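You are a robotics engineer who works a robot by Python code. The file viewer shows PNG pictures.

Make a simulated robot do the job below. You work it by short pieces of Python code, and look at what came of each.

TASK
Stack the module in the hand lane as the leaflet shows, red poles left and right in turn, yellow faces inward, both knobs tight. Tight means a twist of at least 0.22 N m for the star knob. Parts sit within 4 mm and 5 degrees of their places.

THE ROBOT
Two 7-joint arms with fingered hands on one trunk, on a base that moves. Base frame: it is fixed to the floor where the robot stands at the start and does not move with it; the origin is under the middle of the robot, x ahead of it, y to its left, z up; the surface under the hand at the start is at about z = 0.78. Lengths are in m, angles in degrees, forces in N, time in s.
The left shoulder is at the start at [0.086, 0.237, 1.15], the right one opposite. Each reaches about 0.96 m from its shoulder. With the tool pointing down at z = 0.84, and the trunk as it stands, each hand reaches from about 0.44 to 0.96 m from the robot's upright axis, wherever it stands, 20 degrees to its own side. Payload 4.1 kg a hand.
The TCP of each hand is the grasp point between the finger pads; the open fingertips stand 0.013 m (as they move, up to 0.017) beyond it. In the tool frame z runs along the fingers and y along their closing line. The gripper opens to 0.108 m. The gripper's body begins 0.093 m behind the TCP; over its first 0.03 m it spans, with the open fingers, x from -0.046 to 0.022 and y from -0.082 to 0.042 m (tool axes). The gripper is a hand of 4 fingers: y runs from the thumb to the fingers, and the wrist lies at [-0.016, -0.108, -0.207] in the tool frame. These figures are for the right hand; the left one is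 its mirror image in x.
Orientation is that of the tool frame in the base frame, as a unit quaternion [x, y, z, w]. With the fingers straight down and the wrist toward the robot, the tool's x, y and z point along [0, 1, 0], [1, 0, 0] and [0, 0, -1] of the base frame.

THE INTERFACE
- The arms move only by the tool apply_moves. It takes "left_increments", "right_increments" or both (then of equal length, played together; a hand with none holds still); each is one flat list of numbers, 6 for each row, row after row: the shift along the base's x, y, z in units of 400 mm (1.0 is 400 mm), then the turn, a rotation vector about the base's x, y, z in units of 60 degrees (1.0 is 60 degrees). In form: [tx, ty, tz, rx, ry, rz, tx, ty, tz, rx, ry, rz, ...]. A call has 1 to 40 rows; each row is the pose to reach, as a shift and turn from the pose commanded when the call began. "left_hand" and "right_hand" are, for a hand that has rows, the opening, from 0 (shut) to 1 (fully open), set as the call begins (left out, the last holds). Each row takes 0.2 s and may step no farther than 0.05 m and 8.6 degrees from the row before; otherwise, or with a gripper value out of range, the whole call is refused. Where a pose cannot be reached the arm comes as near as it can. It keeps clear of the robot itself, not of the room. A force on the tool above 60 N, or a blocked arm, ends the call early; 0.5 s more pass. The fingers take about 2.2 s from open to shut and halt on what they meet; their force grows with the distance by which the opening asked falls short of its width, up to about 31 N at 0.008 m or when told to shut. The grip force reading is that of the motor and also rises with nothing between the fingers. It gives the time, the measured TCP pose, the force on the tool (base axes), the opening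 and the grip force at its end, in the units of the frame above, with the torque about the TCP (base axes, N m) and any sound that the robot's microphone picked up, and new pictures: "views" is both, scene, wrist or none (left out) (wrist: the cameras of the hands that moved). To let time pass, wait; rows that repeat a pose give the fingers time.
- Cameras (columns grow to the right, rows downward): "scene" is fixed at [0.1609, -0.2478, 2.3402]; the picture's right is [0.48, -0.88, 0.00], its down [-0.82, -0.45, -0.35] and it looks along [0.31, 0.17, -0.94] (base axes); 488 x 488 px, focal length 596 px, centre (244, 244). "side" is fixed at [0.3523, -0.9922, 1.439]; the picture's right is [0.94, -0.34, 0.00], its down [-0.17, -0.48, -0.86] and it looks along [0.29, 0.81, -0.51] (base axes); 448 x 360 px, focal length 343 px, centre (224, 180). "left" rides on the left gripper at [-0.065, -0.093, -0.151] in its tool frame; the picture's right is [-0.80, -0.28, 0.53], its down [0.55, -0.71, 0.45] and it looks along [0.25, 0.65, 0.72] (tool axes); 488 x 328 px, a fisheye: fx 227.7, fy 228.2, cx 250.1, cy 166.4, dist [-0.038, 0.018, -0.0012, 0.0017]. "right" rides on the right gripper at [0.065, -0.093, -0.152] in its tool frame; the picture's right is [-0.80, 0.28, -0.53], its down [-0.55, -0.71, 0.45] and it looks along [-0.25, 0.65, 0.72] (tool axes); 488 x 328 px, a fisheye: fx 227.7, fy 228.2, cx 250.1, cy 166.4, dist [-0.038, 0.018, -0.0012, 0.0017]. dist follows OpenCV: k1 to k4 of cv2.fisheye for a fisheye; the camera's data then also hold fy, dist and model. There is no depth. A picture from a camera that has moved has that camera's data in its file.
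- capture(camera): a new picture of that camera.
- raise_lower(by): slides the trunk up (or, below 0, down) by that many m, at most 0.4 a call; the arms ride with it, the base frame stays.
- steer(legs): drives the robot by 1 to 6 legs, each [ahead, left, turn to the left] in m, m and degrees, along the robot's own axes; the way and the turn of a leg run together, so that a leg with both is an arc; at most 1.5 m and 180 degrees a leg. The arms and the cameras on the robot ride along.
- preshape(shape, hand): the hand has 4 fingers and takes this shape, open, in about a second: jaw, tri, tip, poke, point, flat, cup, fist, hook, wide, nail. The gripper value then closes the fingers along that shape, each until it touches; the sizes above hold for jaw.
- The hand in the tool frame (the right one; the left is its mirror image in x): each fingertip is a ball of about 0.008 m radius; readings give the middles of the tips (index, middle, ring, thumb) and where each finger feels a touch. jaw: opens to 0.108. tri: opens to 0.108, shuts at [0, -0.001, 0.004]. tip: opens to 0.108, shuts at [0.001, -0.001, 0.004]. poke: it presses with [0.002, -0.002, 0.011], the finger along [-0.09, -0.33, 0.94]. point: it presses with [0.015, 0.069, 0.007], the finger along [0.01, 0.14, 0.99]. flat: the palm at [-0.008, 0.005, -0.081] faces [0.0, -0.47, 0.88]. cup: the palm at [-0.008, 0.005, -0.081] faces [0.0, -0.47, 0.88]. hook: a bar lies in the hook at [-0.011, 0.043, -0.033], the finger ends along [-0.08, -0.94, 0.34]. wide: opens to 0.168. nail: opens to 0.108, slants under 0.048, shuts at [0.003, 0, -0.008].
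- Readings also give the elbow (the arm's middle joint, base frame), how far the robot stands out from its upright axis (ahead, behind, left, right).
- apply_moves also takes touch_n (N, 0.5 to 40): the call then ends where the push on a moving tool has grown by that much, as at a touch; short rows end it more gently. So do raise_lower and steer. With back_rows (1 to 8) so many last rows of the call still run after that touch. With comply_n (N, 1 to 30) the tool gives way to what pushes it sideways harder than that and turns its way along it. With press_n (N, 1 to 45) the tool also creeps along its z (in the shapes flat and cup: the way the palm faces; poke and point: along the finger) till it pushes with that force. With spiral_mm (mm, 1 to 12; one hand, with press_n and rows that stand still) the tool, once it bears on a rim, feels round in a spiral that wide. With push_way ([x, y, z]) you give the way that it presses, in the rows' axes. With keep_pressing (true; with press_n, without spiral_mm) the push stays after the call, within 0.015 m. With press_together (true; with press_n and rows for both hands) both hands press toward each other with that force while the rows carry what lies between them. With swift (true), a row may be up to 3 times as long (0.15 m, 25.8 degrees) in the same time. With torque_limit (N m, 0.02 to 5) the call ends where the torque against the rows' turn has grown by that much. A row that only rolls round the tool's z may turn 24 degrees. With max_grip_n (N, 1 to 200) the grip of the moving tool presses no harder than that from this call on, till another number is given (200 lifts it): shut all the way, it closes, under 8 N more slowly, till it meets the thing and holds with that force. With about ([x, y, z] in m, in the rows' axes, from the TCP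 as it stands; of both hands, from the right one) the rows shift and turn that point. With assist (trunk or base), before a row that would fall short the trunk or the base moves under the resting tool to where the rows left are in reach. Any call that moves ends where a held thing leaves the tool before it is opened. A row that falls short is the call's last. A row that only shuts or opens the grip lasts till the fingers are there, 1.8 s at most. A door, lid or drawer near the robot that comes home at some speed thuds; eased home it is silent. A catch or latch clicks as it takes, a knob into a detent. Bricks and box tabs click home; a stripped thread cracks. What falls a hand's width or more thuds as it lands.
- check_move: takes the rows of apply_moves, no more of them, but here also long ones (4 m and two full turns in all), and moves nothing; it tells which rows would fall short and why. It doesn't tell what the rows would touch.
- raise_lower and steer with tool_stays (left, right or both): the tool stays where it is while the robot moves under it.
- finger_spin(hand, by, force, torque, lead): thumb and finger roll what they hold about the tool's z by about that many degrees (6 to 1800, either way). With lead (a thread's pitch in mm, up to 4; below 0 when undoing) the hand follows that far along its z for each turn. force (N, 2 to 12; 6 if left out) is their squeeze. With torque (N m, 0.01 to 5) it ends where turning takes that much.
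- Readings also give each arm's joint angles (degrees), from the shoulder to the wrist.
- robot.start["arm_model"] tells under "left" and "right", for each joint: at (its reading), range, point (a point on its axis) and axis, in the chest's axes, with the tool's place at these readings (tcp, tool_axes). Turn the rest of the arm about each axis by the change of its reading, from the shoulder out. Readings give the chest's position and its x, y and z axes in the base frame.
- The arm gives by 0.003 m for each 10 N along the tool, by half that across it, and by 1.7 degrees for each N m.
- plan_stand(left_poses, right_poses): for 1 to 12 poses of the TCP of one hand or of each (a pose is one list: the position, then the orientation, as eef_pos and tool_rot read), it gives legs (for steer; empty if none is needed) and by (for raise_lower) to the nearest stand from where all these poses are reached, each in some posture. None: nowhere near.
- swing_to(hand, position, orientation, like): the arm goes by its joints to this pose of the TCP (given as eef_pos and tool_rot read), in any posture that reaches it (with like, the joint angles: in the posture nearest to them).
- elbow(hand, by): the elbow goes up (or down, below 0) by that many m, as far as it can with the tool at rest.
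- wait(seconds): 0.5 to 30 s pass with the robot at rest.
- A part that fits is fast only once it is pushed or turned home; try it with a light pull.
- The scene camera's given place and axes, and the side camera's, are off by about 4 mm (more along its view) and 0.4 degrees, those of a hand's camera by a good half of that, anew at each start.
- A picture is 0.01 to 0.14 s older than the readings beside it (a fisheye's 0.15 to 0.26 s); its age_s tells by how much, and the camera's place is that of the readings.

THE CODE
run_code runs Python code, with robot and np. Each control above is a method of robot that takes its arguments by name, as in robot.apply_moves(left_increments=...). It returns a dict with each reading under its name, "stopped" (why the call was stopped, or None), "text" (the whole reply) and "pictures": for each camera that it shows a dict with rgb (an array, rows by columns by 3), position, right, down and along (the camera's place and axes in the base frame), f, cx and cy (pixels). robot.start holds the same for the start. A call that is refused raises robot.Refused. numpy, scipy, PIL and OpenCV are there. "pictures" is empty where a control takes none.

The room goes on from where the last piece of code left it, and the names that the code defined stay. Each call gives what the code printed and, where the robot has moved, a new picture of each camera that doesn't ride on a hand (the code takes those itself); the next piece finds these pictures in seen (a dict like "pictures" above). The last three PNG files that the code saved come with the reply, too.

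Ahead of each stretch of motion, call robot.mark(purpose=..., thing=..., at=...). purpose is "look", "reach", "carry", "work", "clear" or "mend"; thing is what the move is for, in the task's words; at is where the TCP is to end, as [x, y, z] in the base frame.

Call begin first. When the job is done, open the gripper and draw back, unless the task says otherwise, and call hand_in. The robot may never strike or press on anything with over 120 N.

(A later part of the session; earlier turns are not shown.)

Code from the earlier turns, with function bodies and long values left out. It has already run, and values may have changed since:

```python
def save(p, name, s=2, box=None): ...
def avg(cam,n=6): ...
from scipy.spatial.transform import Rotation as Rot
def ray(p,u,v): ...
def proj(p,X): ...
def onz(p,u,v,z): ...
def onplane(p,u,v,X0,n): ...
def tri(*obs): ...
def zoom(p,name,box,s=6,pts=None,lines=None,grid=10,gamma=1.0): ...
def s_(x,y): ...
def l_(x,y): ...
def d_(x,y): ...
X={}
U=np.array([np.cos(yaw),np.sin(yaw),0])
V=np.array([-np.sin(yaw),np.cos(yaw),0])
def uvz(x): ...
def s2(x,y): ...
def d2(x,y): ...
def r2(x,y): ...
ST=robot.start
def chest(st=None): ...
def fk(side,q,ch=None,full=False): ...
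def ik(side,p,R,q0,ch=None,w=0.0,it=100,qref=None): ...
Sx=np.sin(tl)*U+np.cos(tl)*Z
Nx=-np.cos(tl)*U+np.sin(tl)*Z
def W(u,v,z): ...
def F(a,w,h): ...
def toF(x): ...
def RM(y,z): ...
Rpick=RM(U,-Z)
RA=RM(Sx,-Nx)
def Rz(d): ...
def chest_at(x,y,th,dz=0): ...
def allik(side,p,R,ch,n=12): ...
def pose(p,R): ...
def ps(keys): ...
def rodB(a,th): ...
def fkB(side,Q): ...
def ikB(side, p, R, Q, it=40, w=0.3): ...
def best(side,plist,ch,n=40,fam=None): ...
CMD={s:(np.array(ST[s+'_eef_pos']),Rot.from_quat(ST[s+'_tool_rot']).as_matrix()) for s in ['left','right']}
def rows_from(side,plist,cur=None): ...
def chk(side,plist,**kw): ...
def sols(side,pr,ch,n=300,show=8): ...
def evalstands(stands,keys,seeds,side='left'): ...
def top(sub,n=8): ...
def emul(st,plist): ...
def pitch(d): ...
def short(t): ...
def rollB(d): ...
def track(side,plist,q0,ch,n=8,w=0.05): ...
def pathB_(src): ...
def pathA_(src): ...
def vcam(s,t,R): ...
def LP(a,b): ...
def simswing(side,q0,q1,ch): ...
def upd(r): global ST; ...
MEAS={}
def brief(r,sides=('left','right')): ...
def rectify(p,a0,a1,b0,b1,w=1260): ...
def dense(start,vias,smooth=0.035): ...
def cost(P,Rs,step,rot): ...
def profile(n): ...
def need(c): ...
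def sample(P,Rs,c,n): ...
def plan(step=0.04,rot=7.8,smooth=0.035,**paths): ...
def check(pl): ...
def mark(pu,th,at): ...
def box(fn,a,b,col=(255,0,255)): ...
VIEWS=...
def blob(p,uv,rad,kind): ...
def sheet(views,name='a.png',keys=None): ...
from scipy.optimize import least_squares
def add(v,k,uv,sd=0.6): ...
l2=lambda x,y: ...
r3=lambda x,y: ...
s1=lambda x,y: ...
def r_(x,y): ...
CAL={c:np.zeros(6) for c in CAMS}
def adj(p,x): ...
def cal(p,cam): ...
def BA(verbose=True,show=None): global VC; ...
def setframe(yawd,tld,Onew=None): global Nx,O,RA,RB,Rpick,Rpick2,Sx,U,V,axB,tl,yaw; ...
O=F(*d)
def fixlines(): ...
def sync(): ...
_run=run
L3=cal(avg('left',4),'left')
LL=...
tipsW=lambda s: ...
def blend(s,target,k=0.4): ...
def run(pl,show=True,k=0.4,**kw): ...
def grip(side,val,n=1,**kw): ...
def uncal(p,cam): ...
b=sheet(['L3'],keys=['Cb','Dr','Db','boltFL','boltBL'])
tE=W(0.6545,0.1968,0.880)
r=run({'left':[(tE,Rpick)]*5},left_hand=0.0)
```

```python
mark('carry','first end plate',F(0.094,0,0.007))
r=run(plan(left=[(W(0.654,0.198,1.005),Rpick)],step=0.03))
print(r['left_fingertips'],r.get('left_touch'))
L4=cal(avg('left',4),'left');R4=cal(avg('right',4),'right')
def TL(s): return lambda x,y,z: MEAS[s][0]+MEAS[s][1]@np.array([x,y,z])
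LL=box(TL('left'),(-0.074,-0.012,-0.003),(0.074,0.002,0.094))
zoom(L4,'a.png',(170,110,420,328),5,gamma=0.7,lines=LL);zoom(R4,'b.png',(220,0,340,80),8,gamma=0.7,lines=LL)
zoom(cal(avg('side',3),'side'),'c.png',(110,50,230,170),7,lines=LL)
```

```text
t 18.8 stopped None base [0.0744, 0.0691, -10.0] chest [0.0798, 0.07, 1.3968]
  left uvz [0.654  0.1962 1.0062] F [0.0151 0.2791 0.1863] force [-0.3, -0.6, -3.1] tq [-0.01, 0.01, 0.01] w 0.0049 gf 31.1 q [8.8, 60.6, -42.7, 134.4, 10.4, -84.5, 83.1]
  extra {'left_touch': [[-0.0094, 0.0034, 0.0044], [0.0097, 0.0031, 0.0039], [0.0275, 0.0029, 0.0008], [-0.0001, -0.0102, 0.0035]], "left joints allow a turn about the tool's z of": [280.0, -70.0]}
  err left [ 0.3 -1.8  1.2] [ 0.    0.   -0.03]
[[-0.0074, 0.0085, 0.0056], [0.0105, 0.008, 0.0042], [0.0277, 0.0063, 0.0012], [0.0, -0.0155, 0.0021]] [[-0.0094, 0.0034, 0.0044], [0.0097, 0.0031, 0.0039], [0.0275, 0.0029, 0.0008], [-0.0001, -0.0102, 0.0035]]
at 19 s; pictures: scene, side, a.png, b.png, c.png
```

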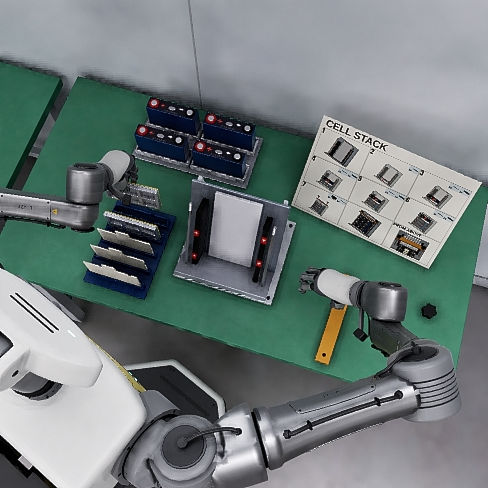

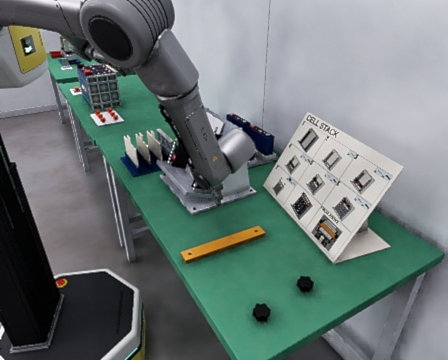

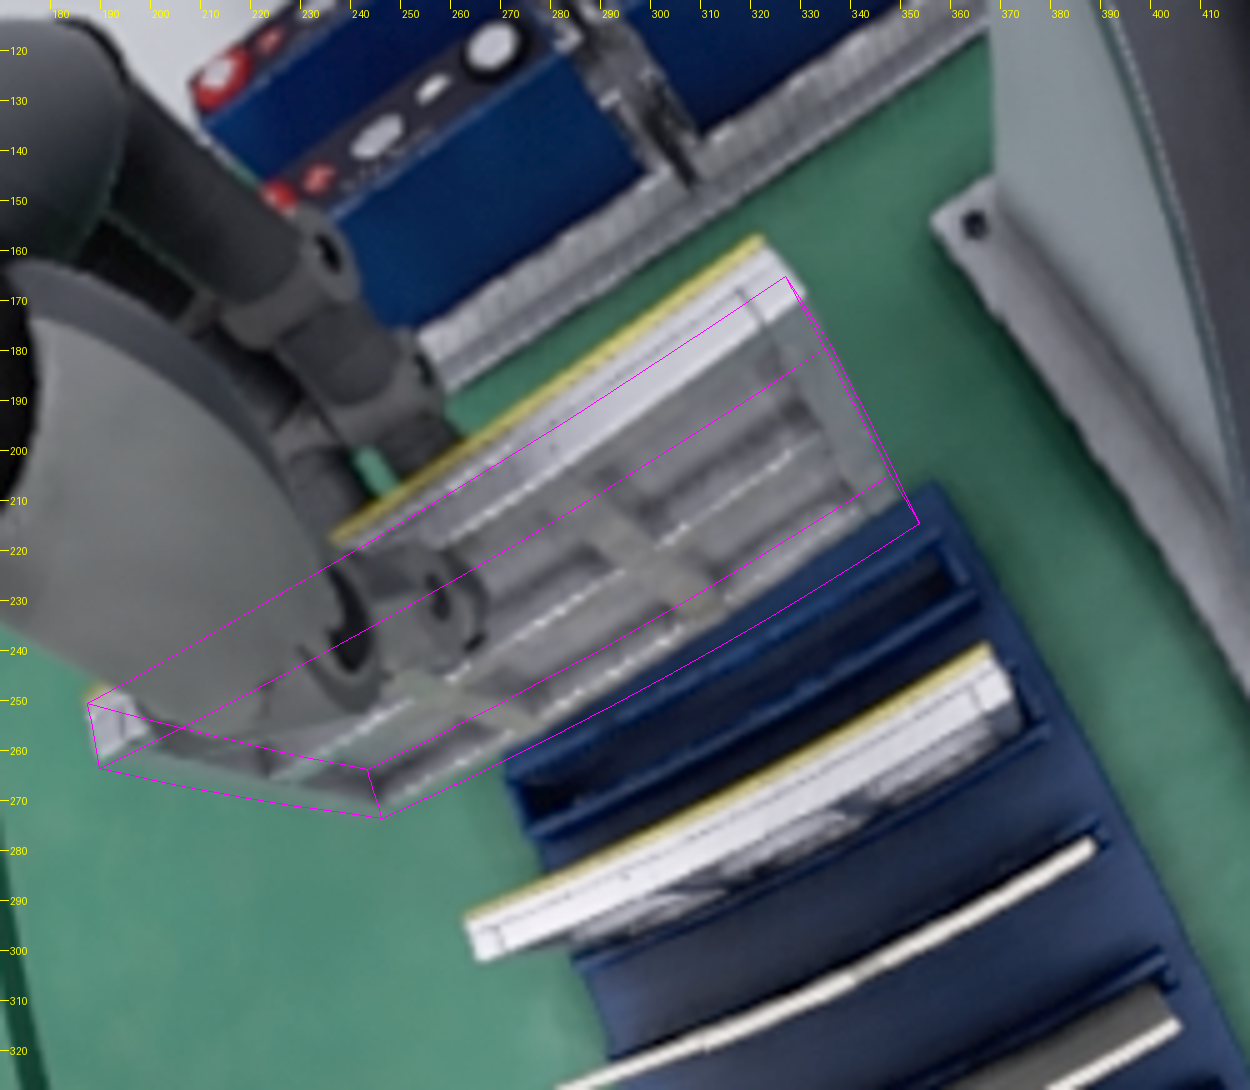

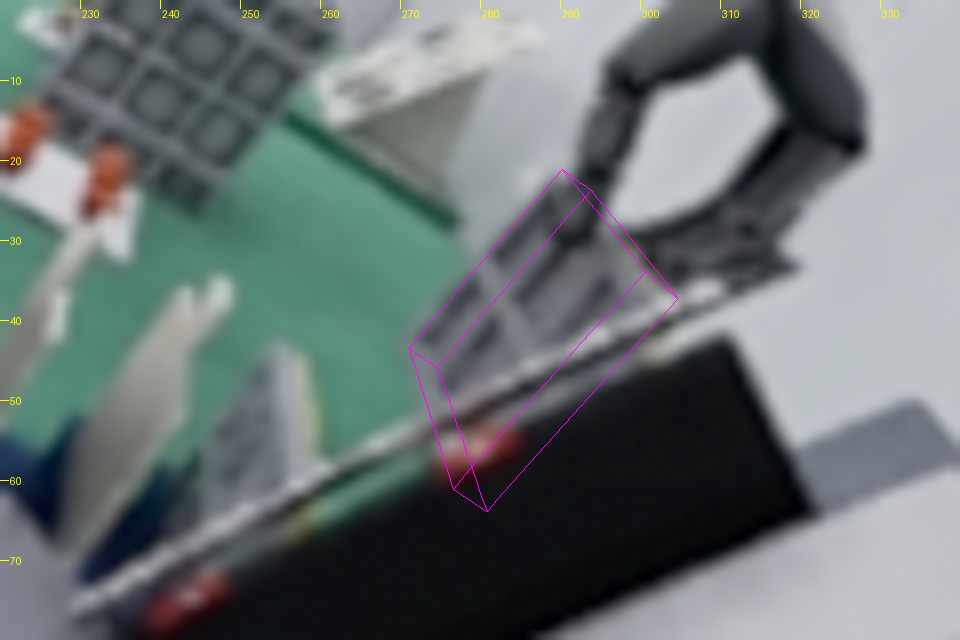

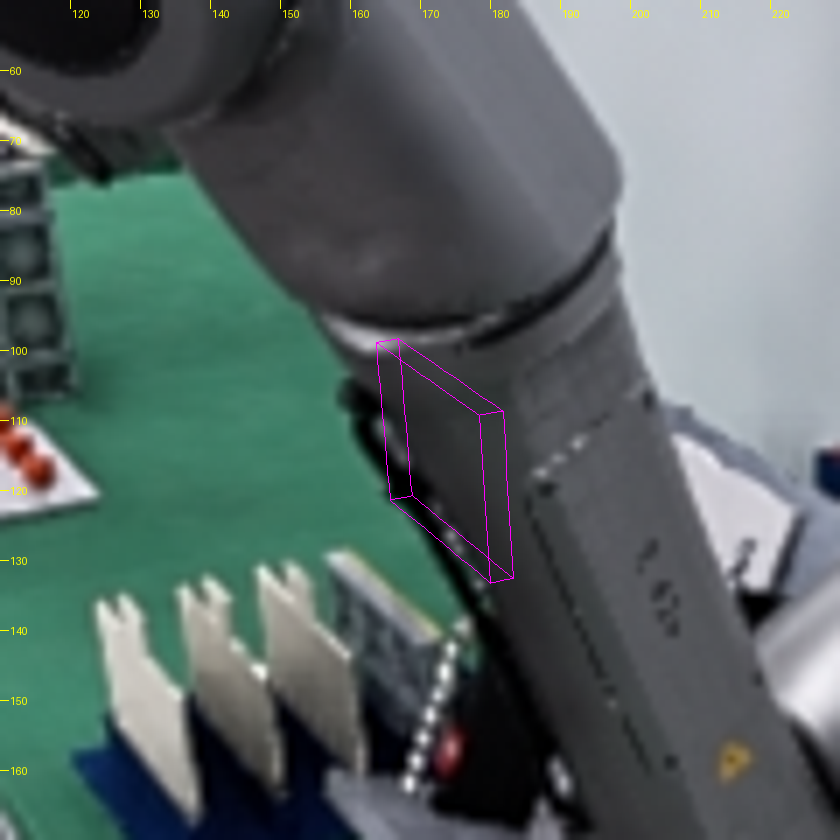

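```python
def fitbox(dims,cobs,side='left',T0=None,touch=None,pri=(0.01,0.15),extra=None):
    # object frame: origin top-centre, x width, y thickness, z depth (as tool). cobs: (view,(sx,sy,sz),u,v)
    w,t,h=dims;pt,Rt=MEAS[side];T0=np.zeros(6) if T0 is None else np.array(T0,float)
    def world(x,c): return pt+Rt@(x[:3]+Rot.from_rotvec(x[3:]).apply(c))
    def f(x):
        e=[]
        for p,s,u,v in cobs:
            c=np.array([s[0]*w/2,s[1]*t/2,s[2]*h]);e+=list((proj(p,world(x,c))[0]-[u,v])/0.5)
        if touch:
            for q in touch:
                l=Rot.from_rotvec(x[3:]).inv().apply(np.array(q)-x[:3]);e.append((abs(l[1])-t/2+0.0003)/0.0006)
        if extra: e+=list(extra(lambda c: world(x,np.array(c))))
        return np.r_[e,(x[:3]-T0[:3])/pri[0],(x[3:]-T0[3:])/pri[1]]
    s=least_squares(f,T0);sd=np.sqrt(np.diag(np.linalg.inv(s.jac.T@s.jac)))
    print('in hand mm',(s.x[:3]*1000).round(1),'deg',np.degrees(s.x[3:]).round(2),'sd',(sd[:3]*1000).round(1),np.degrees(sd[3:]).round(2),'res',s.fun[:-6].round(1))
    return s.x
def objfn(x,side='left',pr=None):
    pt,Rt=pr or MEAS[side];return lambda a,b,c: pt+Rt@(x[:3]+Rot.from_rotvec(x[3:]).apply([a,b,c]))
def objlines(x,dims,side='left',pr=None,col=(255,0,255)): return box(objfn(x,side,pr),(-dims[0]/2,-dims[1]/2,0),(dims[0]/2,dims[1]/2,dims[2]),col)
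ED=(0.148,0.014,0.097)
z5=lambda x,y:(170+x/5,110+y/5)
co=[(L4,(-1,1,0),*z5(760,234)),(L4,(-1,-1,0),*z5(806,293)),(L4,(1,-1,0),*z5(103,757)),(L4,(1,1,0),*z5(88,692)),(L4,(-1,-1,1),*z5(900,497)),(L4,(1,-1,1),*z5(385,808))]
xh=fitbox(ED,co,touch=ST['left_touch']);xh2=fitbox(ED,co)
zoom(L4,'a.png',(170,110,420,328),5,gamma=0.7,lines=objlines(xh,ED))
```

```text
in hand mm [-1.  -1.5 -5.5] deg [-0.27 -0.43 -2.43] sd [0.3 0.3 0.5] [0.3  0.28 0.23] res [ 1.2  0.4  2.   2.2 -2.3  2.6 -2.   2.5  4.1 -2.9 -0.4  1.7 -3.6 -2.7 -1.8  3.2]
in hand mm [-0.9  1.3 -2.1] deg [ 0.51  0.53 -2.99] sd [0.3 0.4 0.6] [0.32 0.31 0.25] res [-0.2  0.4  0.1  0.9 -0.  -0.8  0.4 -0.3  0.8 -2.  -1.1  1.8]
at 19 s; pictures: a.png
```

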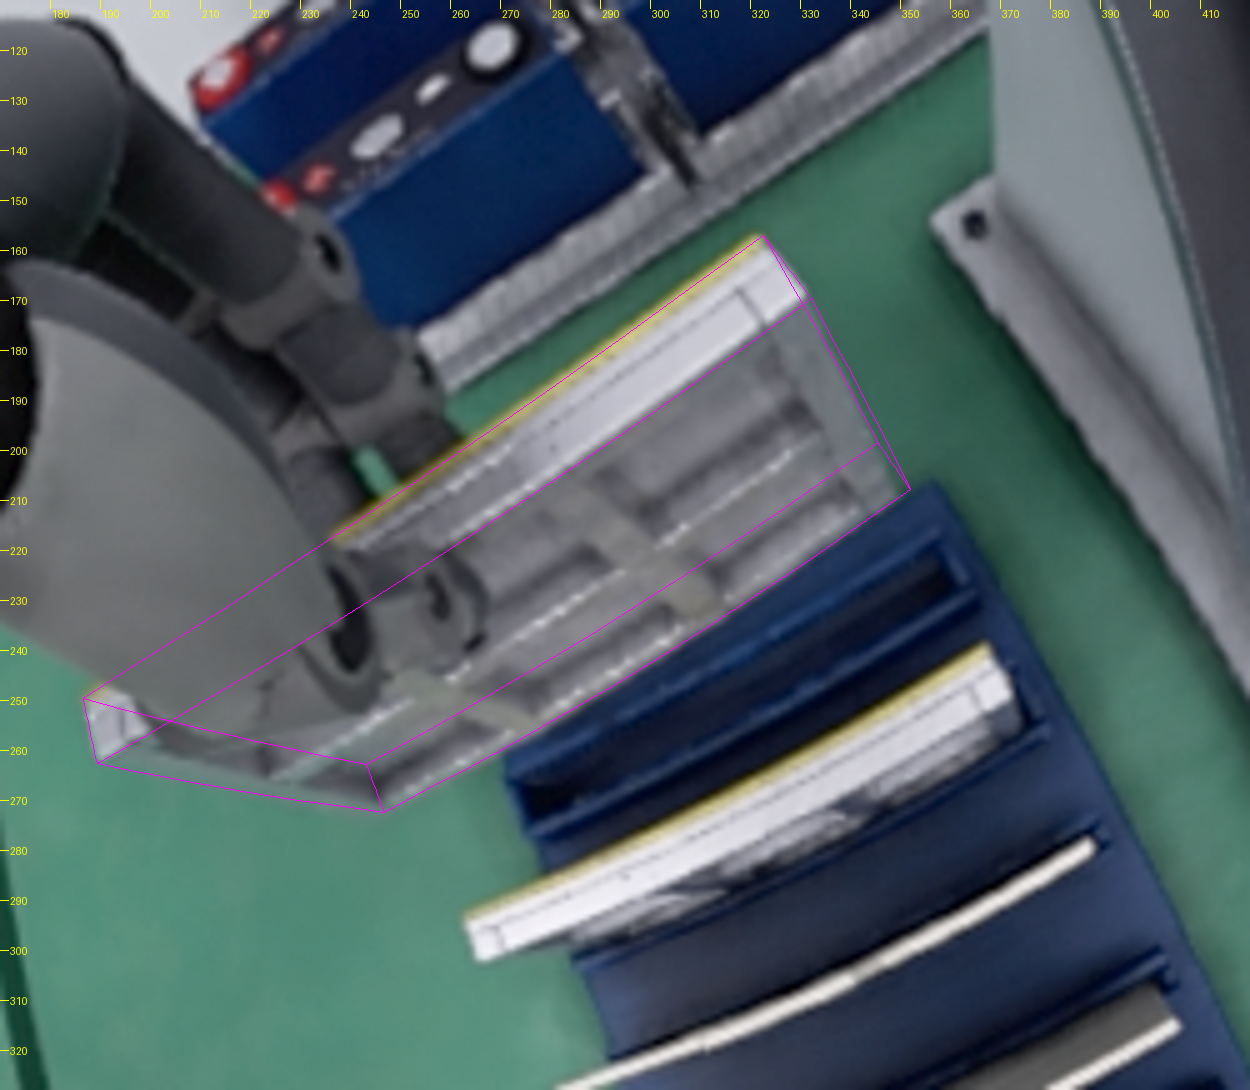

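```python
def toW(x): return np.stack([x@U,x@V,x[...,2]],-1)
def toFb(x): d=x-O; return np.stack([d@Nx,d@V,d@Sx],-1)
ENV={'table':('W',(0.385,-0.75,0.74),(1.05,0.55,0.781)),'fbase':('W',(0.52,-0.225,0.78),(0.77,0.06,0.793)),'floor':('F',(-0.02,-0.125,-0.01),(0.0845,0.125,0)),
'back':('F',(-0.02,-0.125,0),(-0.009,0.125,0.236)),'white':('F',(-0.01,-0.06,0),(0,0.06,0.226)),'gL':('F',(-0.01,0.079,0),(0.0445,0.091,0.191)),'gR':('F',(-0.01,-0.091,0),(0.0445,-0.079,0.191)),
'rodL':('F',(0.0445,0.101,0),(0.0525,0.109,0.216)),'rodR':('F',(0.0445,-0.109,0),(0.0525,-0.101,0.216)),'wedge':('W',(0.70,-0.2,0.78),(0.735,0.035,1.04)),
'rack':('W',(0.43,0.11,0.78),(0.69,0.29,0.81)),'E1':('W',(0.598,0.1235,0.78),(0.6125,0.272,0.884)),
'S1':('W',(0.458,0.124,0.78),(0.464,0.273,0.90)),'S2':('W',(0.506,0.124,0.78),(0.512,0.273,0.90)),'S3':('W',(0.554,0.124,0.78),(0.56,0.273,0.90)),
'tray':('W',(0.835,-0.06,0.78),(1.0,0.305,0.81)),'wall':('W',(1.06,-1,0),(1.2,1,2))}
CELL={'C':(0.871,0.2086),'D':(0.871,0.0368),'A':(0.9652,0.2086),'B':(0.9652,0.0368)}
for k,(u,v) in CELL.items(): ENV[k]=('W',(u-0.02,v-0.074,0.78),(u+0.02,v+0.074,0.89))
def handsph(side,op):
    m=1 if side=='left' else -1;s=[]
    for x in (-0.008,0.01,0.028):
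        s+=[(m*x,op/2+0.008,0.004,0.008),(m*x,op/2*0.7+0.03,-0.018,0.009),(m*x,op/2*0.3+0.043,-0.05,0.012),(m*x,0.03,-0.09,0.016)]
    s+=[(m*0.002,-op/2-0.008,0.003,0.008),(0,-op/2*0.8-0.022,-0.02,0.011),(0,-op/2*0.4-0.035,-0.055,0.016),(0,-0.045,-0.095,0.028),(m*0.012,-0.025,-0.115,0.04),(m*0.016,-0.075,-0.163,0.045),(m*0.016,-0.108,-0.207,0.065),(-m*0.065,-0.093,-0.151,0.028)]
    return np.array(s)
def partpts(x,dims):
    g=np.array([[a*dims[0]/2,b*dims[1]/2,c*dims[2]] for a in np.linspace(-1,1,25) for b in (-1,1) for c in np.linspace(0,1,9)])
    return x[:3]+Rot.from_rotvec(x[3:]).apply(g)
def clear(side,path,op=0.02,part=None,skip=(),arm=True,lim=0.04):
    P,Rs=dense(CMD[side],path,0);Rm=Rs.as_matrix();hs=handsph(side,op);sets={'hand':hs}
    if part is not None: sets['part']=np.c_[partpts(*part),np.zeros(450)]
    out={}
    def test(nm,Xw,rad,tag):
        for k,(fr,a,b) in ENV.items():
            if k in skip: continue
            l=toW(Xw) if fr=='W' else toFb(Xw);q=np.maximum(np.array(a)-l,l-np.array(b))
            d=np.linalg.norm(np.maximum(q,0),axis=-1)+np.minimum(q.max(-1),0)-rad;i=np.unravel_index(d.argmin(),d.shape)
            if d.min()<lim: out[nm+'-'+k]=(round(d.min()*1000,1),round(i[0]/max(len(d)-1,1),2))
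    for nm,s in sets.items(): test(nm,P[::2,None]+np.einsum('nij,kj->nki',Rm[::2],s[:,:3]),s[:,3],nm)
    if arm:
        tr=track(side,path,ST[side+'_joint angles'],chest(),n=2);pts=np.array([fk(side,t[0],chest(),True)[2] for t in tr])
        a=np.concatenate([pts[:,5,None]+np.linspace(0.1,1,8)[None,:,None]*(pts[:,3]-pts[:,5])[:,None],pts[:,3,None]+np.linspace(0.1,1,6)[None,:,None]*(pts[:,1]-pts[:,3])[:,None]],1)
        test('arm',a,np.r_[[0.05]*6,[0.075]*2,[0.07]*6],'arm');out['q_end']=tr[-1][0].tolist();out['minmargin']=min(t[1] for t in tr)
    return out
xh=np.r_[-0.001,-0.002,-0.004,np.radians([0,0,-2.4])]
def tcp_for(xh,a_back,w,h_bot,dims,R,tilt=0):
    # TCP pose that puts the held part square in the lane (R=RA or RB), its back edge at a_back, its underside at h_bot
    Ro=Rot.from_rotvec(-V*np.radians(tilt)).as_matrix()@R
    back=F(a_back,w,h_bot+dims[1]/2);org=back-Ro[:,2]*dims[2]
    Rt=Ro@Rot.from_rotvec(xh[3:]).as_matrix().T
    return org-Rt@xh[:3],Rt
end=tcp_for(xh,0.056,0,0.018,ED,RA)
pl=plan(left=[(W(0.56,0.185,1.02),pitch(25)@Rpick),(F(0.175,0.13,0.11),pitch(-10)@RA),(F(0.17,0.02,0.07),RA),end],smooth=0.025)
print(len(pl['left']),check(pl));print(clear('left',pl['left'],0.014,(xh,ED)))
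```

```text
14 every row is in reach
{'part-floor': (np.float64(18.7), np.float64(1.0)), 'part-gL': (np.float64(12.7), np.float64(1.0)), 'part-gR': (np.float64(13.0), np.float64(1.0)), 'part-rodL': (np.float64(6.0), np.float64(0.53)), 'part-rodR': (np.float64(27.7), np.float64(1.0)), 'part-E1': (np.float64(34.5), np.float64(0.11)), 'part-S3': (np.float64(34.2), np.float64(0.5)), 'q_end': [-3.0, 4.0, -66.0, 70.0, -105.0, -90.0, 113.0], 'minmargin': 5}
at 19 s; pictures: scene, side
```

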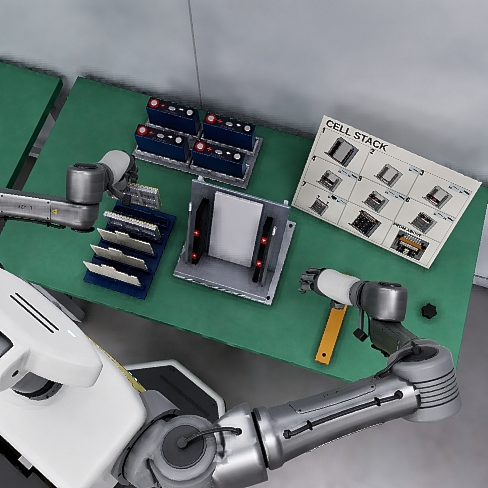

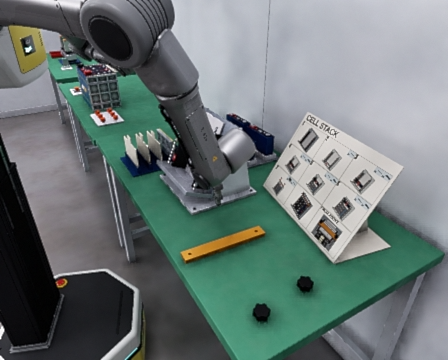

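```python
end=tcp_for(xh,0.058,0,0.02,ED,RA)
pl=plan(left=[(W(0.545,0.2,1.02),pitch(25)@Rpick),(F(0.195,0.16,0.11),pitch(-12)@RA),(F(0.18,0.02,0.07),RA),end],smooth=0.022,step=0.035,rot=7)
c=check(pl);cl=clear('left',pl['left'],0.014,(xh,ED));print(len(pl['left']),c,cl)
assert c.startswith('every') and cl['part-rodL'][0]>12
r=run(pl);print(r['left_fingertips'],r.get('left_touch'))
L5=cal(avg('left',4),'left');R5=cal(avg('right',4),'right')
LL=objlines(xh,ED)+fixlines()
zoom(L5,'a.png',(160,60,420,328),5,gamma=0.7,lines=LL);zoom(R5,'b.png',(150,20,330,190),7,gamma=0.7,lines=objlines(xh,ED))
```

```text
16 every row is in reach {'part-floor': (np.float64(20.0), np.float64(1.0)), 'part-gL': (np.float64(14.4), np.float64(1.0)), 'part-gR': (np.float64(14.4), np.float64(1.0)), 'part-rodL': (np.float64(25.0), np.float64(0.97)), 'part-rodR': (np.float64(27.6), np.float64(1.0)), 'part-E1': (np.float64(33.2), np.float64(0.1)), 'part-S3': (np.float64(32.4), np.float64(0.35)), 'q_end': [-5.0, 3.0, -64.0, 71.0, -107.0, -88.0, 113.0], 'minmargin': 4}
t 23.2 stopped None base [0.0745, 0.0691, -10.0] chest [0.0783, 0.0687, 1.3982]
  left uvz [ 0.4643 -0.0811  0.9201] F [0.1514 0.0018 0.0288] force [-0.5, 0.4, -3.1] tq [-0.04, 0.17, 0.01] w 0.0042 gf 31.0 q [1.4, 6.0, -73.4, 71.7, -97.1, -96.4, 110.5]
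  extra {'left_touch': [[-0.0083, 0.0048, 0.0042], [0.0113, 0.0027, 0.0035], [0.0268, 0.0023, -0.0005], [-0.0003, -0.0098, 0.0028]], "left joints allow a turn about the tool's z of": [270.0, -40.0]}
  err left [-0.7  0.8 -0.1] [ 0.24  0.46 -0.03]
[[-0.0074, 0.0085, 0.0056], [0.0105, 0.008, 0.0042], [0.0286, 0.007, 0.0002], [0.0, -0.0155, 0.0021]] [[-0.0083, 0.0048, 0.0042], [0.0113, 0.0027, 0.0035], [0.0268, 0.0023, -0.0005], [-0.0003, -0.0098, 0.0028]]
at 23 s; pictures: scene, side, a.png, b.png
```

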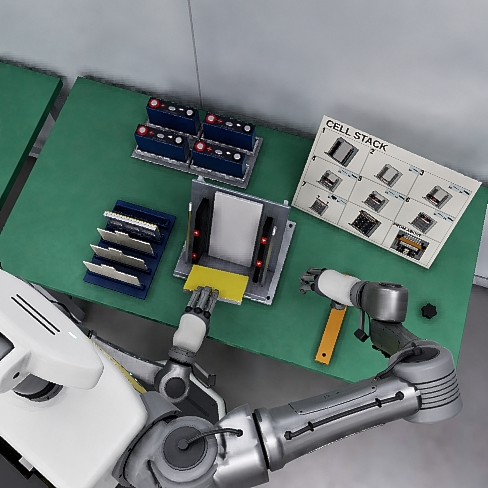

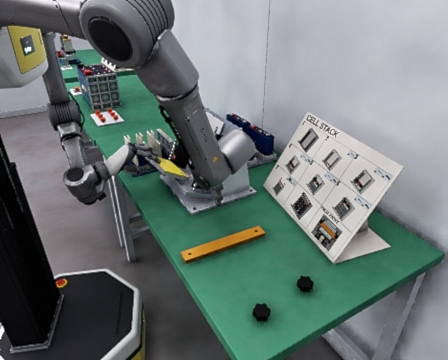

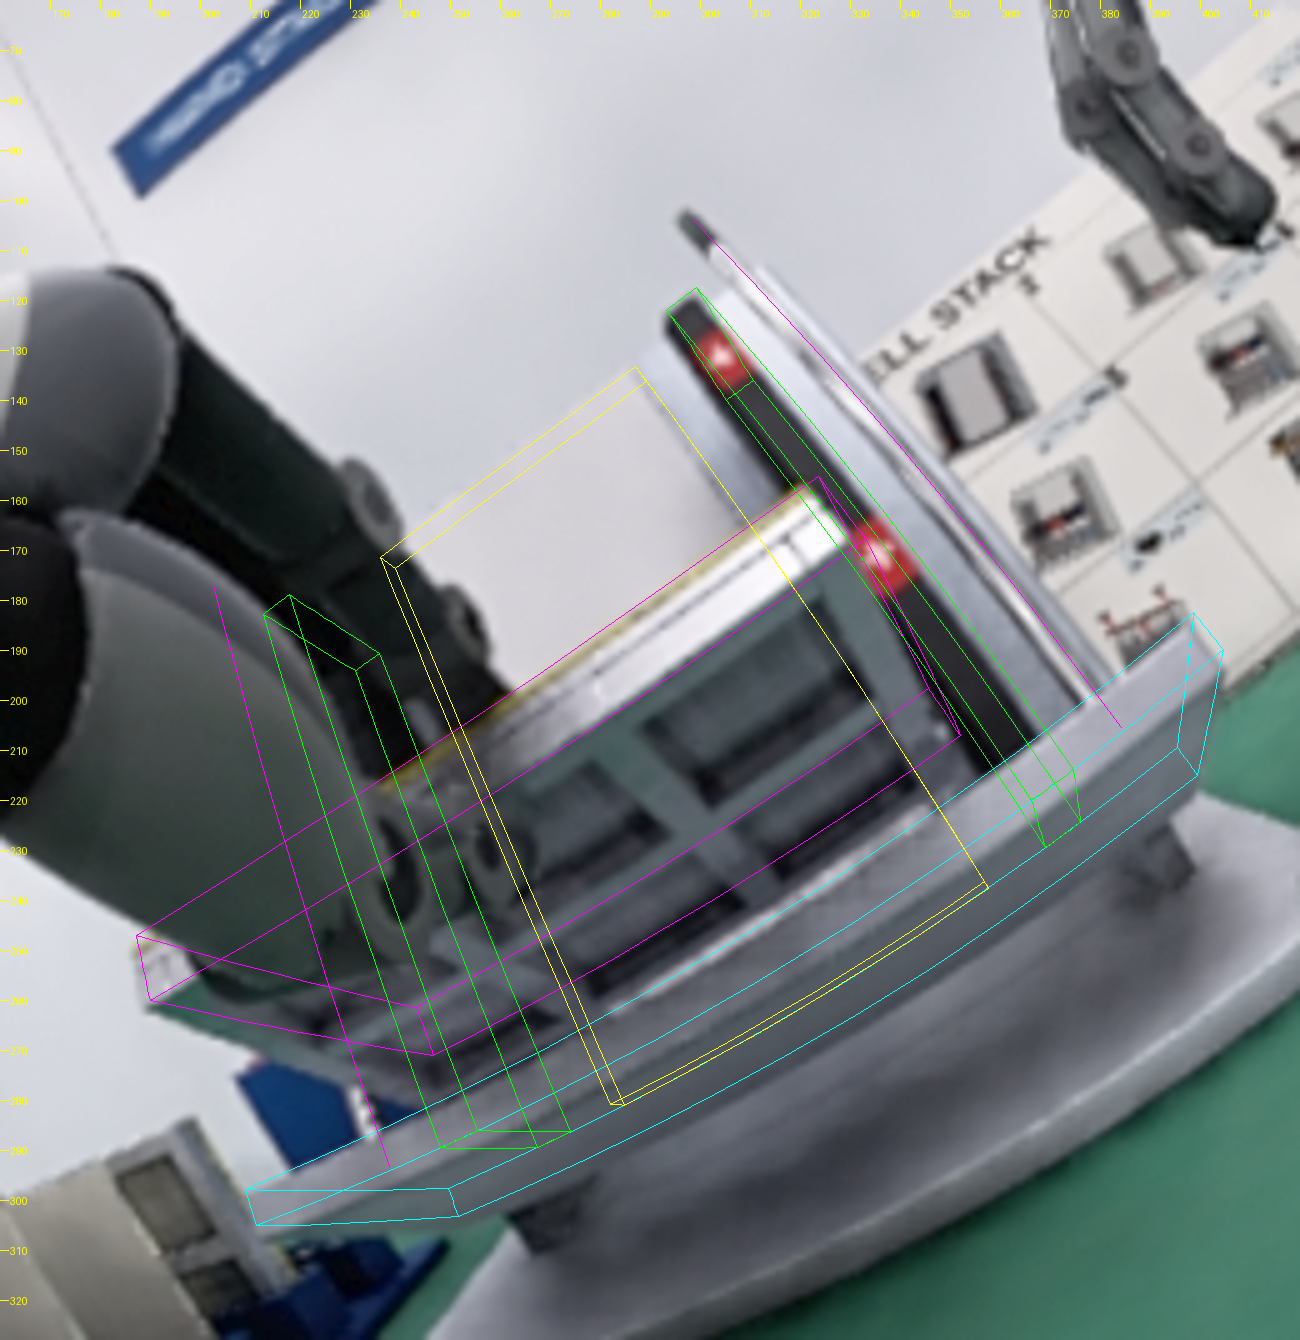

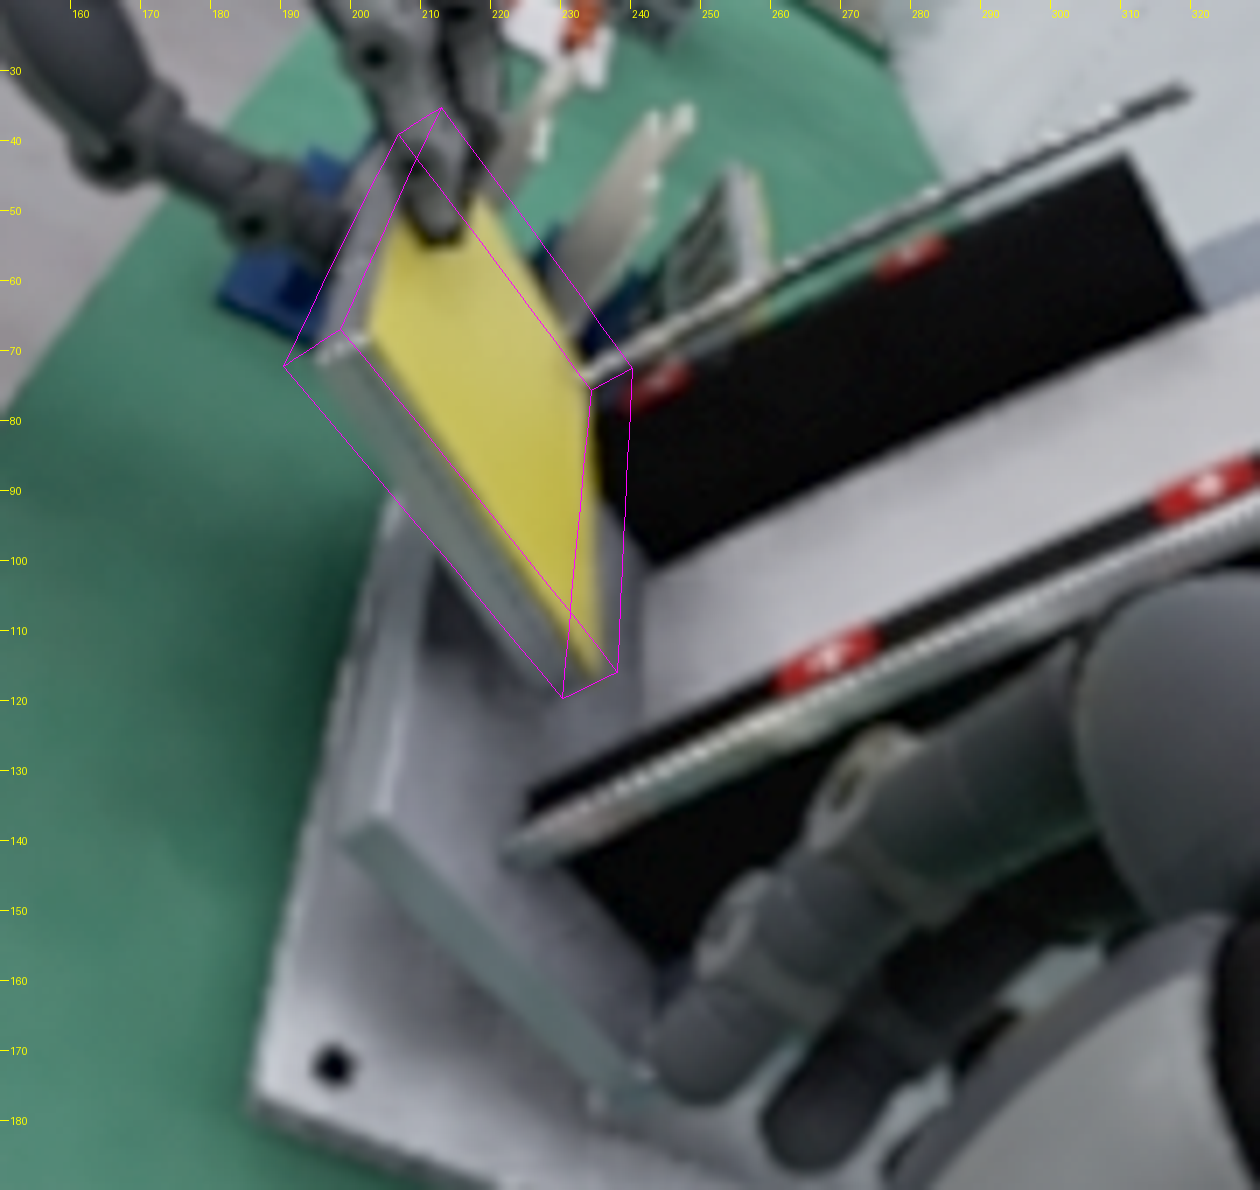

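```python
L5=cal(avg('left',8),'left');R5=cal(avg('right',8),'right');S5=cal(avg('scene',4),'scene')
VIEWS['L5']=(uncal(L5,'left'),'left');VIEWS['R5']=(uncal(R5,'right'),'right');VIEWS['S5']=(uncal(S5,'scene'),'scene')
zoom(L5,'a.png',(160,90,420,328),5,gamma=0.6);zoom(R5,'b.png',(170,20,270,130),10,gamma=0.7,pts=tipsW('left'));zoom(S5,'c.png',(170,240,280,330),10,pts=tipsW('left'))
```

```text
at 23 s; pictures: a.png, b.png, c.png
```

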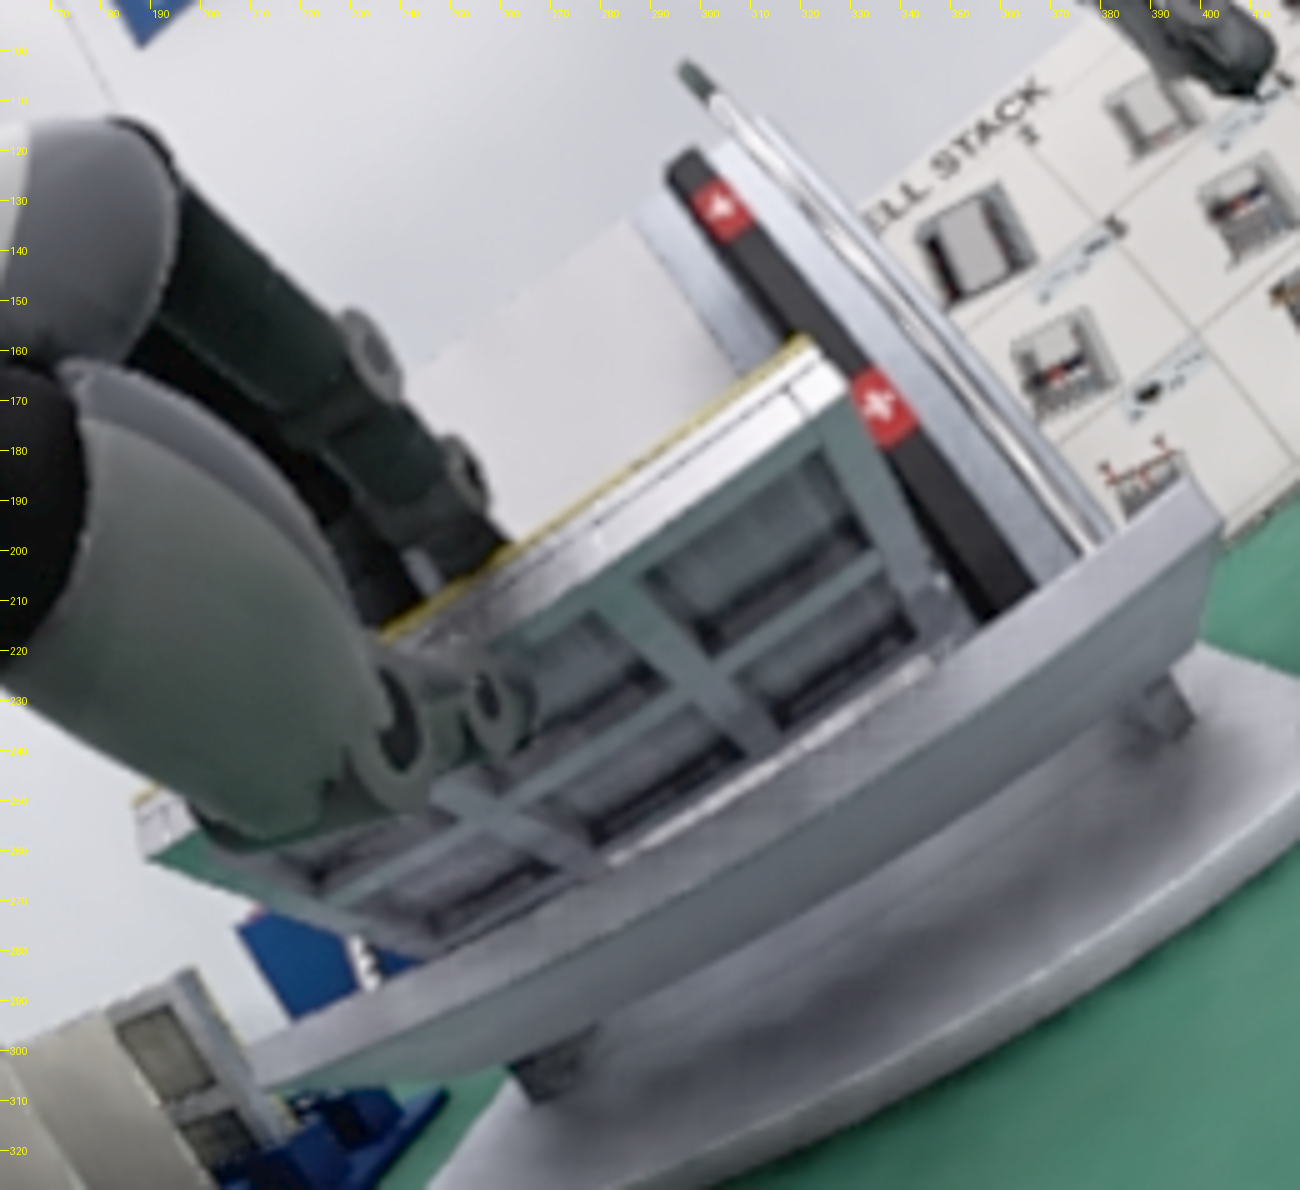

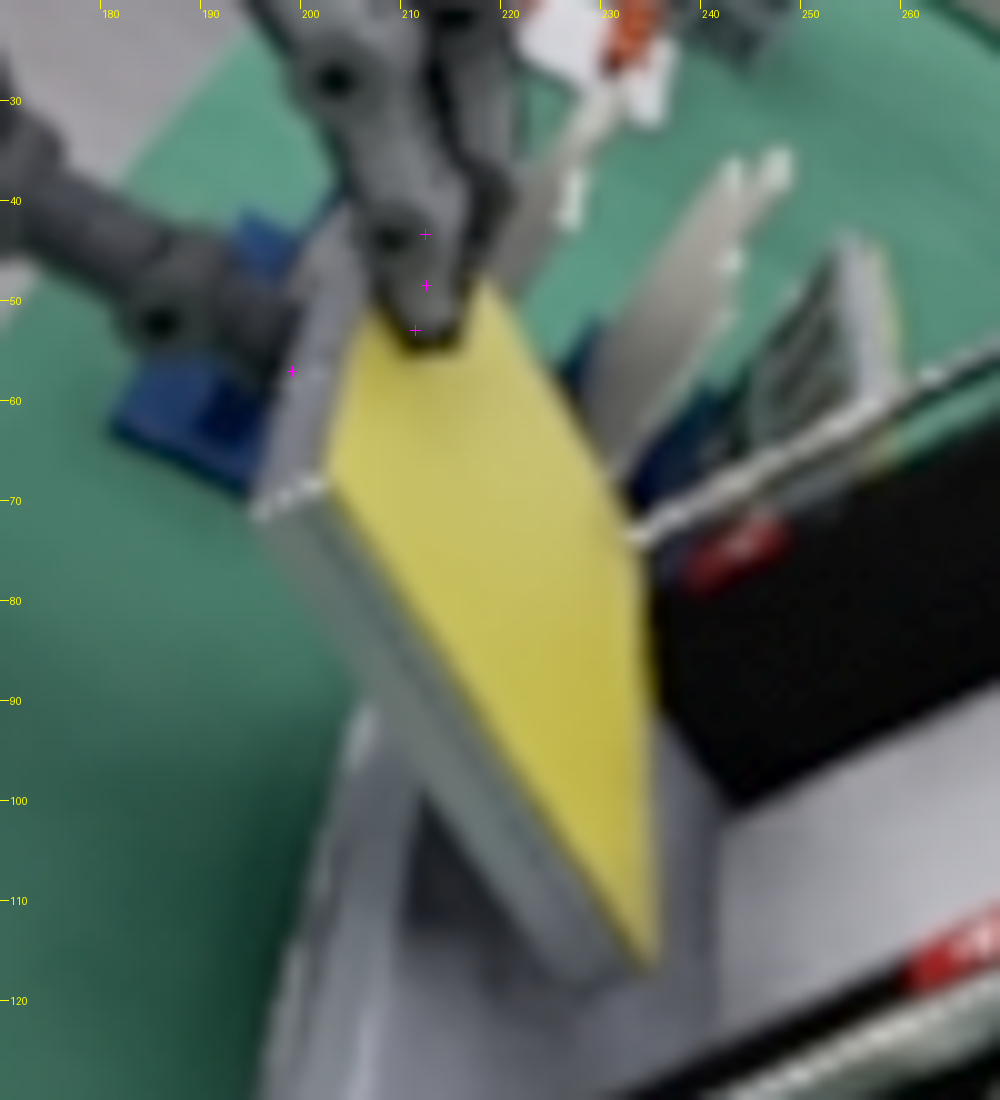

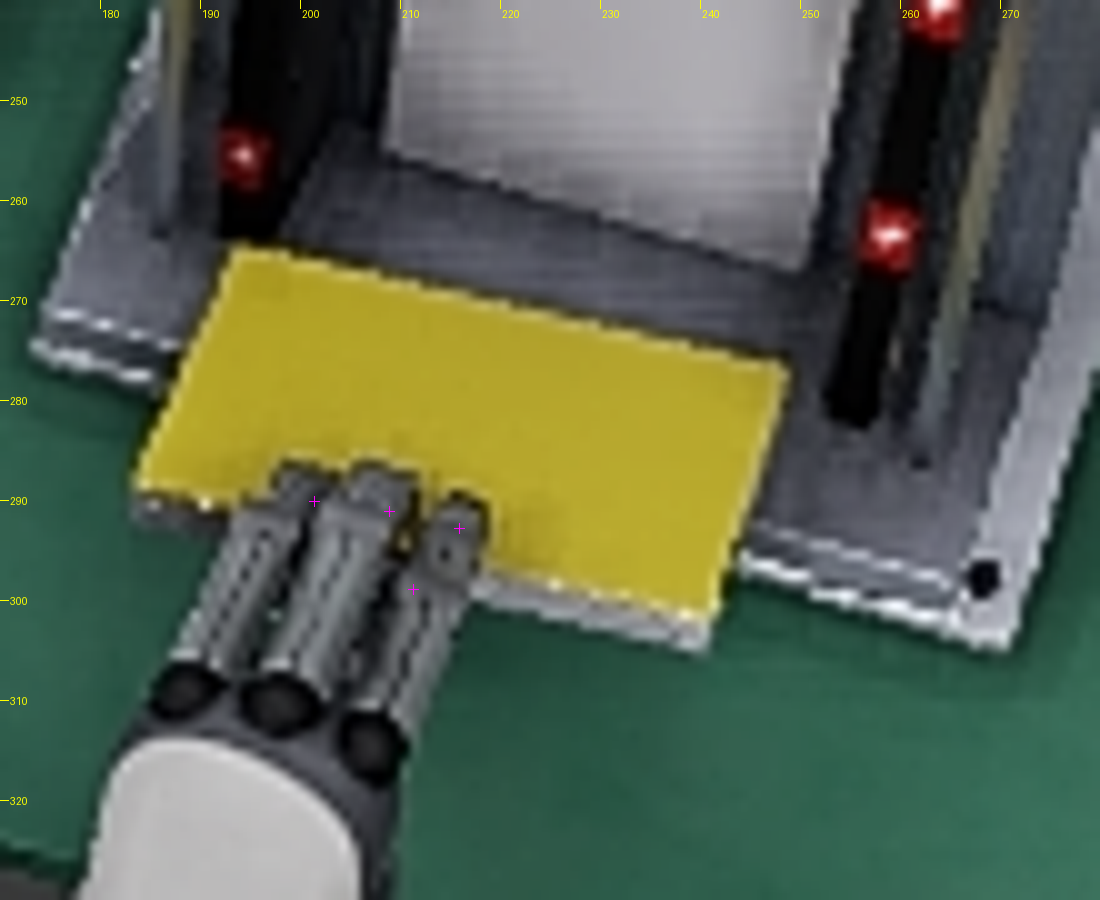

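```python
l5=lambda x,y:(160+x/5,90+y/5);r5=lambda x,y:(170+x/10,20+y/10);s5=lambda x,y:(170+x/10,240+y/10)
for k,xy in {'Pfrt':(807,333),'Pfrb':(850,385),'Pflt':(130,797),'Pflb':(147,858),'dotR4':(721,207),'dotR2':(879,405),'rodRtop':(686,64),'floorFR':(1187,474),'floorFRb':(1222,520),'gRin':(665,172),'floorFL':(238,1050)}.items(): add('L5',k,l5(*xy),0.5 if k!='floorFL' else 1.2)
for k,xy in {'Pfrt':(328,478),'Pfrb':(252,520),'Pbrt':(657,968),'Pblt':(640,555)}.items(): add('R5',k,r5(*xy),0.5)
for k,xy in {'Pblt':(232,247),'Pbrt':(790,368),'Pfrt':(715,620),'Pflt':(132,490),'Pfrb':(707,653)}.items(): add('S5',k,s5(*xy),0.4)
add('R3','floorFRb',r3(165,720),0.6)
b=sheet(['R5'],keys=['boltFR','holeN','holeF','dotR2','dotR4','dotL1'])
for (v,k),uv in b.items():
    if k in('boltFR','holeN','holeF'): add(v,k,uv,0.25)
BA(show=['P','E1','Dr','rod','dot','floor','white','gR'])
for k in ['Pfrt','Pfrb','Pflt','Pblt','Pbrt']: print(k,(X[k]-MEAS['left'][0])@MEAS['left'][1])
```

```text
scene [-1.3  2.5 -8.6] [0.13 0.15 0.12]
side [1.1 0.3 0.2] [-0.   -0.24 -0.16]
left [ 2.  -4.  -1.9] [ 0.05  0.15 -0.04]
right [0.5 2.2 0.4] [ 0.03 -0.02 -0.02]
S rms 0.34 []
D rms 0.3 []
L0 rms 0.39 [('E1nl', [-1.5, -0.4])]
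L1 rms 0.14 []
L2 rms 0.3 []
R0 rms 0.33 []
R1 rms 0.19 []
R2 rms 0.08 []
R3 rms 0.3 []
L3 rms 0.31 []
L5 rms 0.51 []
R5 rms 0.29 []
S5 rms 0.27 []
Dr [0.8707 0.09   0.8904] [-0.2302  0.1729  0.1716] [1.  0.9 1.3]
E1fl [0.6128 0.2711 0.8847] [0.0018 0.354  0.0587] [1.  1.4 1.9]
E1fr [0.6124 0.1226 0.8852] [0.0024 0.2055 0.0589] [1.1 0.8 2.9]
E1nl [0.5986 0.2709 0.8844] [0.0146 0.3538 0.0524] [1.  1.7 2.2]
E1nr [0.5982 0.123  0.8844] [0.0149 0.2059 0.0523] [1.  0.8 3. ]
Pblt [ 0.5442 -0.0009  0.869 ] [0.0575 0.082  0.0158] [1.4 1.6 1.9]
Pbrt [ 0.5512 -0.1508  0.8777] [ 0.0548 -0.0679  0.0266] [0.9 1.3 1.6]
Pflt [ 0.4588 -0.0093  0.9252] [0.1586 0.0736 0.0311] [1.  1.2 1.2]
Pfrb [ 0.4632 -0.1563  0.9161] [ 0.1508 -0.0734  0.0246] [0.8 0.8 1.1]
Pfrt [ 0.4689 -0.1561  0.9273] [ 0.1503 -0.0732  0.0373] [0.8 0.8 1.1]
dotL1 [0.5632 0.0018 0.8797] [0.0448 0.0847 0.0334] [0.7 0.8 1.3]
dotL3 [0.598  0.0018 0.956 ] [0.0451 0.0846 0.1173] [0.7 0.8 1.3]
dotR2 [ 0.5807 -0.1679  0.9186] [ 0.0451 -0.085   0.0761] [0.6 0.7 1.1]
dotR4 [ 0.6149 -0.1674  0.9959] [ 0.0463 -0.0845  0.1606] [0.6 0.7 1.1]
floorFL [0.5124 0.0404 0.8652] [ 0.0849  0.1233 -0.001 ] [1.  1.3 1.5]
floorFR [ 0.5136 -0.2073  0.8649] [ 0.0836 -0.1244 -0.0008] [0.8 0.8 1. ]
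floorFRb [ 0.5075 -0.2065  0.8541] [ 0.0847 -0.1236 -0.0131] [0.9 0.8 1. ]
gRin [ 0.6305 -0.1605  1.0215] [ 0.0429 -0.0776  0.1903] [1.1 1.2 1.2]
rodLbot [0.5468 0.0212 0.8522] [0.0482 0.1041 0.0015] [1.  1.2 1.6]
rodLtop [0.6354 0.0226 1.0476] [0.0493 0.1055 0.2161] [1.  1.2 1.5]
rodRbot [ 0.5465 -0.1886  0.852 ] [ 0.0484 -0.1057  0.0012] [0.9 1.2 1.6]
rodRtop [ 0.6348 -0.1881  1.0479] [ 0.05   -0.1052  0.2161] [0.8 1.  1.2]
whiteBL [ 0.5904 -0.0245  0.8371] [0.0023 0.0584 0.006 ] [1.1 1.7 2. ]
whiteBR [ 0.5912 -0.1442  0.841 ] [ 0.0032 -0.0613  0.01  ] [1.7 1.3 3.9]
whiteTL [ 0.6838 -0.0226  1.0352] [0.0002 0.0603 0.2251] [1.1 1.3 1.5]
whiteTR [ 0.6857 -0.1404  1.0351] [-0.0016 -0.0575  0.2258] [1.1 1.3 1.5]
Pfrt [-0.0745  0.012   0.0009]
Pfrb [-0.0753 -0.0006  0.0005]
Pflt [ 0.0718 -0.0011 -0.007 ]
Pblt [ 0.0793 -0.0161  0.0942]
Pbrt [-0.0699  0.0018  0.0965]
at 23 s; pictures: a.png
```

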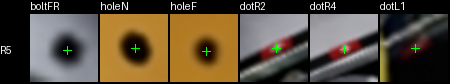

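```python
O=F(0.0003,0.0,0.0003)
L5=VC['L5'];R5=VC['R5'];S5=VC['S5']
co=[(L5,(-1,1,0),*l5(807,333)),(L5,(-1,-1,0),*l5(850,385)),(L5,(1,1,0),*l5(130,797)),(L5,(1,-1,0),*l5(147,858)),
(R5,(-1,1,0),*r5(328,478)),(R5,(-1,-1,0),*r5(252,520)),(R5,(-1,1,1),*r5(657,968)),(R5,(1,1,1),*r5(640,555)),
(S5,(1,1,1),*s5(232,247)),(S5,(-1,1,1),*s5(790,368)),(S5,(-1,1,0),*s5(715,620)),(S5,(1,1,0),*s5(132,490)),(S5,(-1,-1,0),*s5(707,653))]
xh=fitbox(ED,co)
f=objfn(xh)
for s in [(-1,-1,0),(1,-1,0),(-1,-1,1),(1,-1,1)]: print(s,toF(f(s[0]*0.074,s[1]*0.007,s[2]*0.097)))
zoom(L5,'a.png',(160,90,420,328),5,gamma=0.6,lines=objlines(xh,ED));zoom(R5,'b.png',(170,20,270,130),10,gamma=0.7,lines=objlines(xh,ED))
```

```text
in hand mm [-1.3 -0.8 -2.7] deg [ 6.78  2.28 -5.29] sd [0.2 0.2 0.3] [0.37 0.2  0.18] res [-0.6 -0.4  0.5 -0.5  0.6  0.7 -2.2  1.1  1.6 -0.1 -1.3  0.8  0.3  2.4 -0.4 -3.   2.1 -1.   0.8  0.3 -0.5 -0.6  0.4 -1.9 -0.1  1. ]
(-1, -1, 0) [ 0.1512 -0.0737  0.0238]
(1, -1, 0) [0.1582 0.074  0.0176]
(-1, -1, 1) [ 0.055  -0.0696  0.0117]
(1, -1, 1) [0.062  0.0781 0.0054]
at 23 s; pictures: a.png, b.png
```

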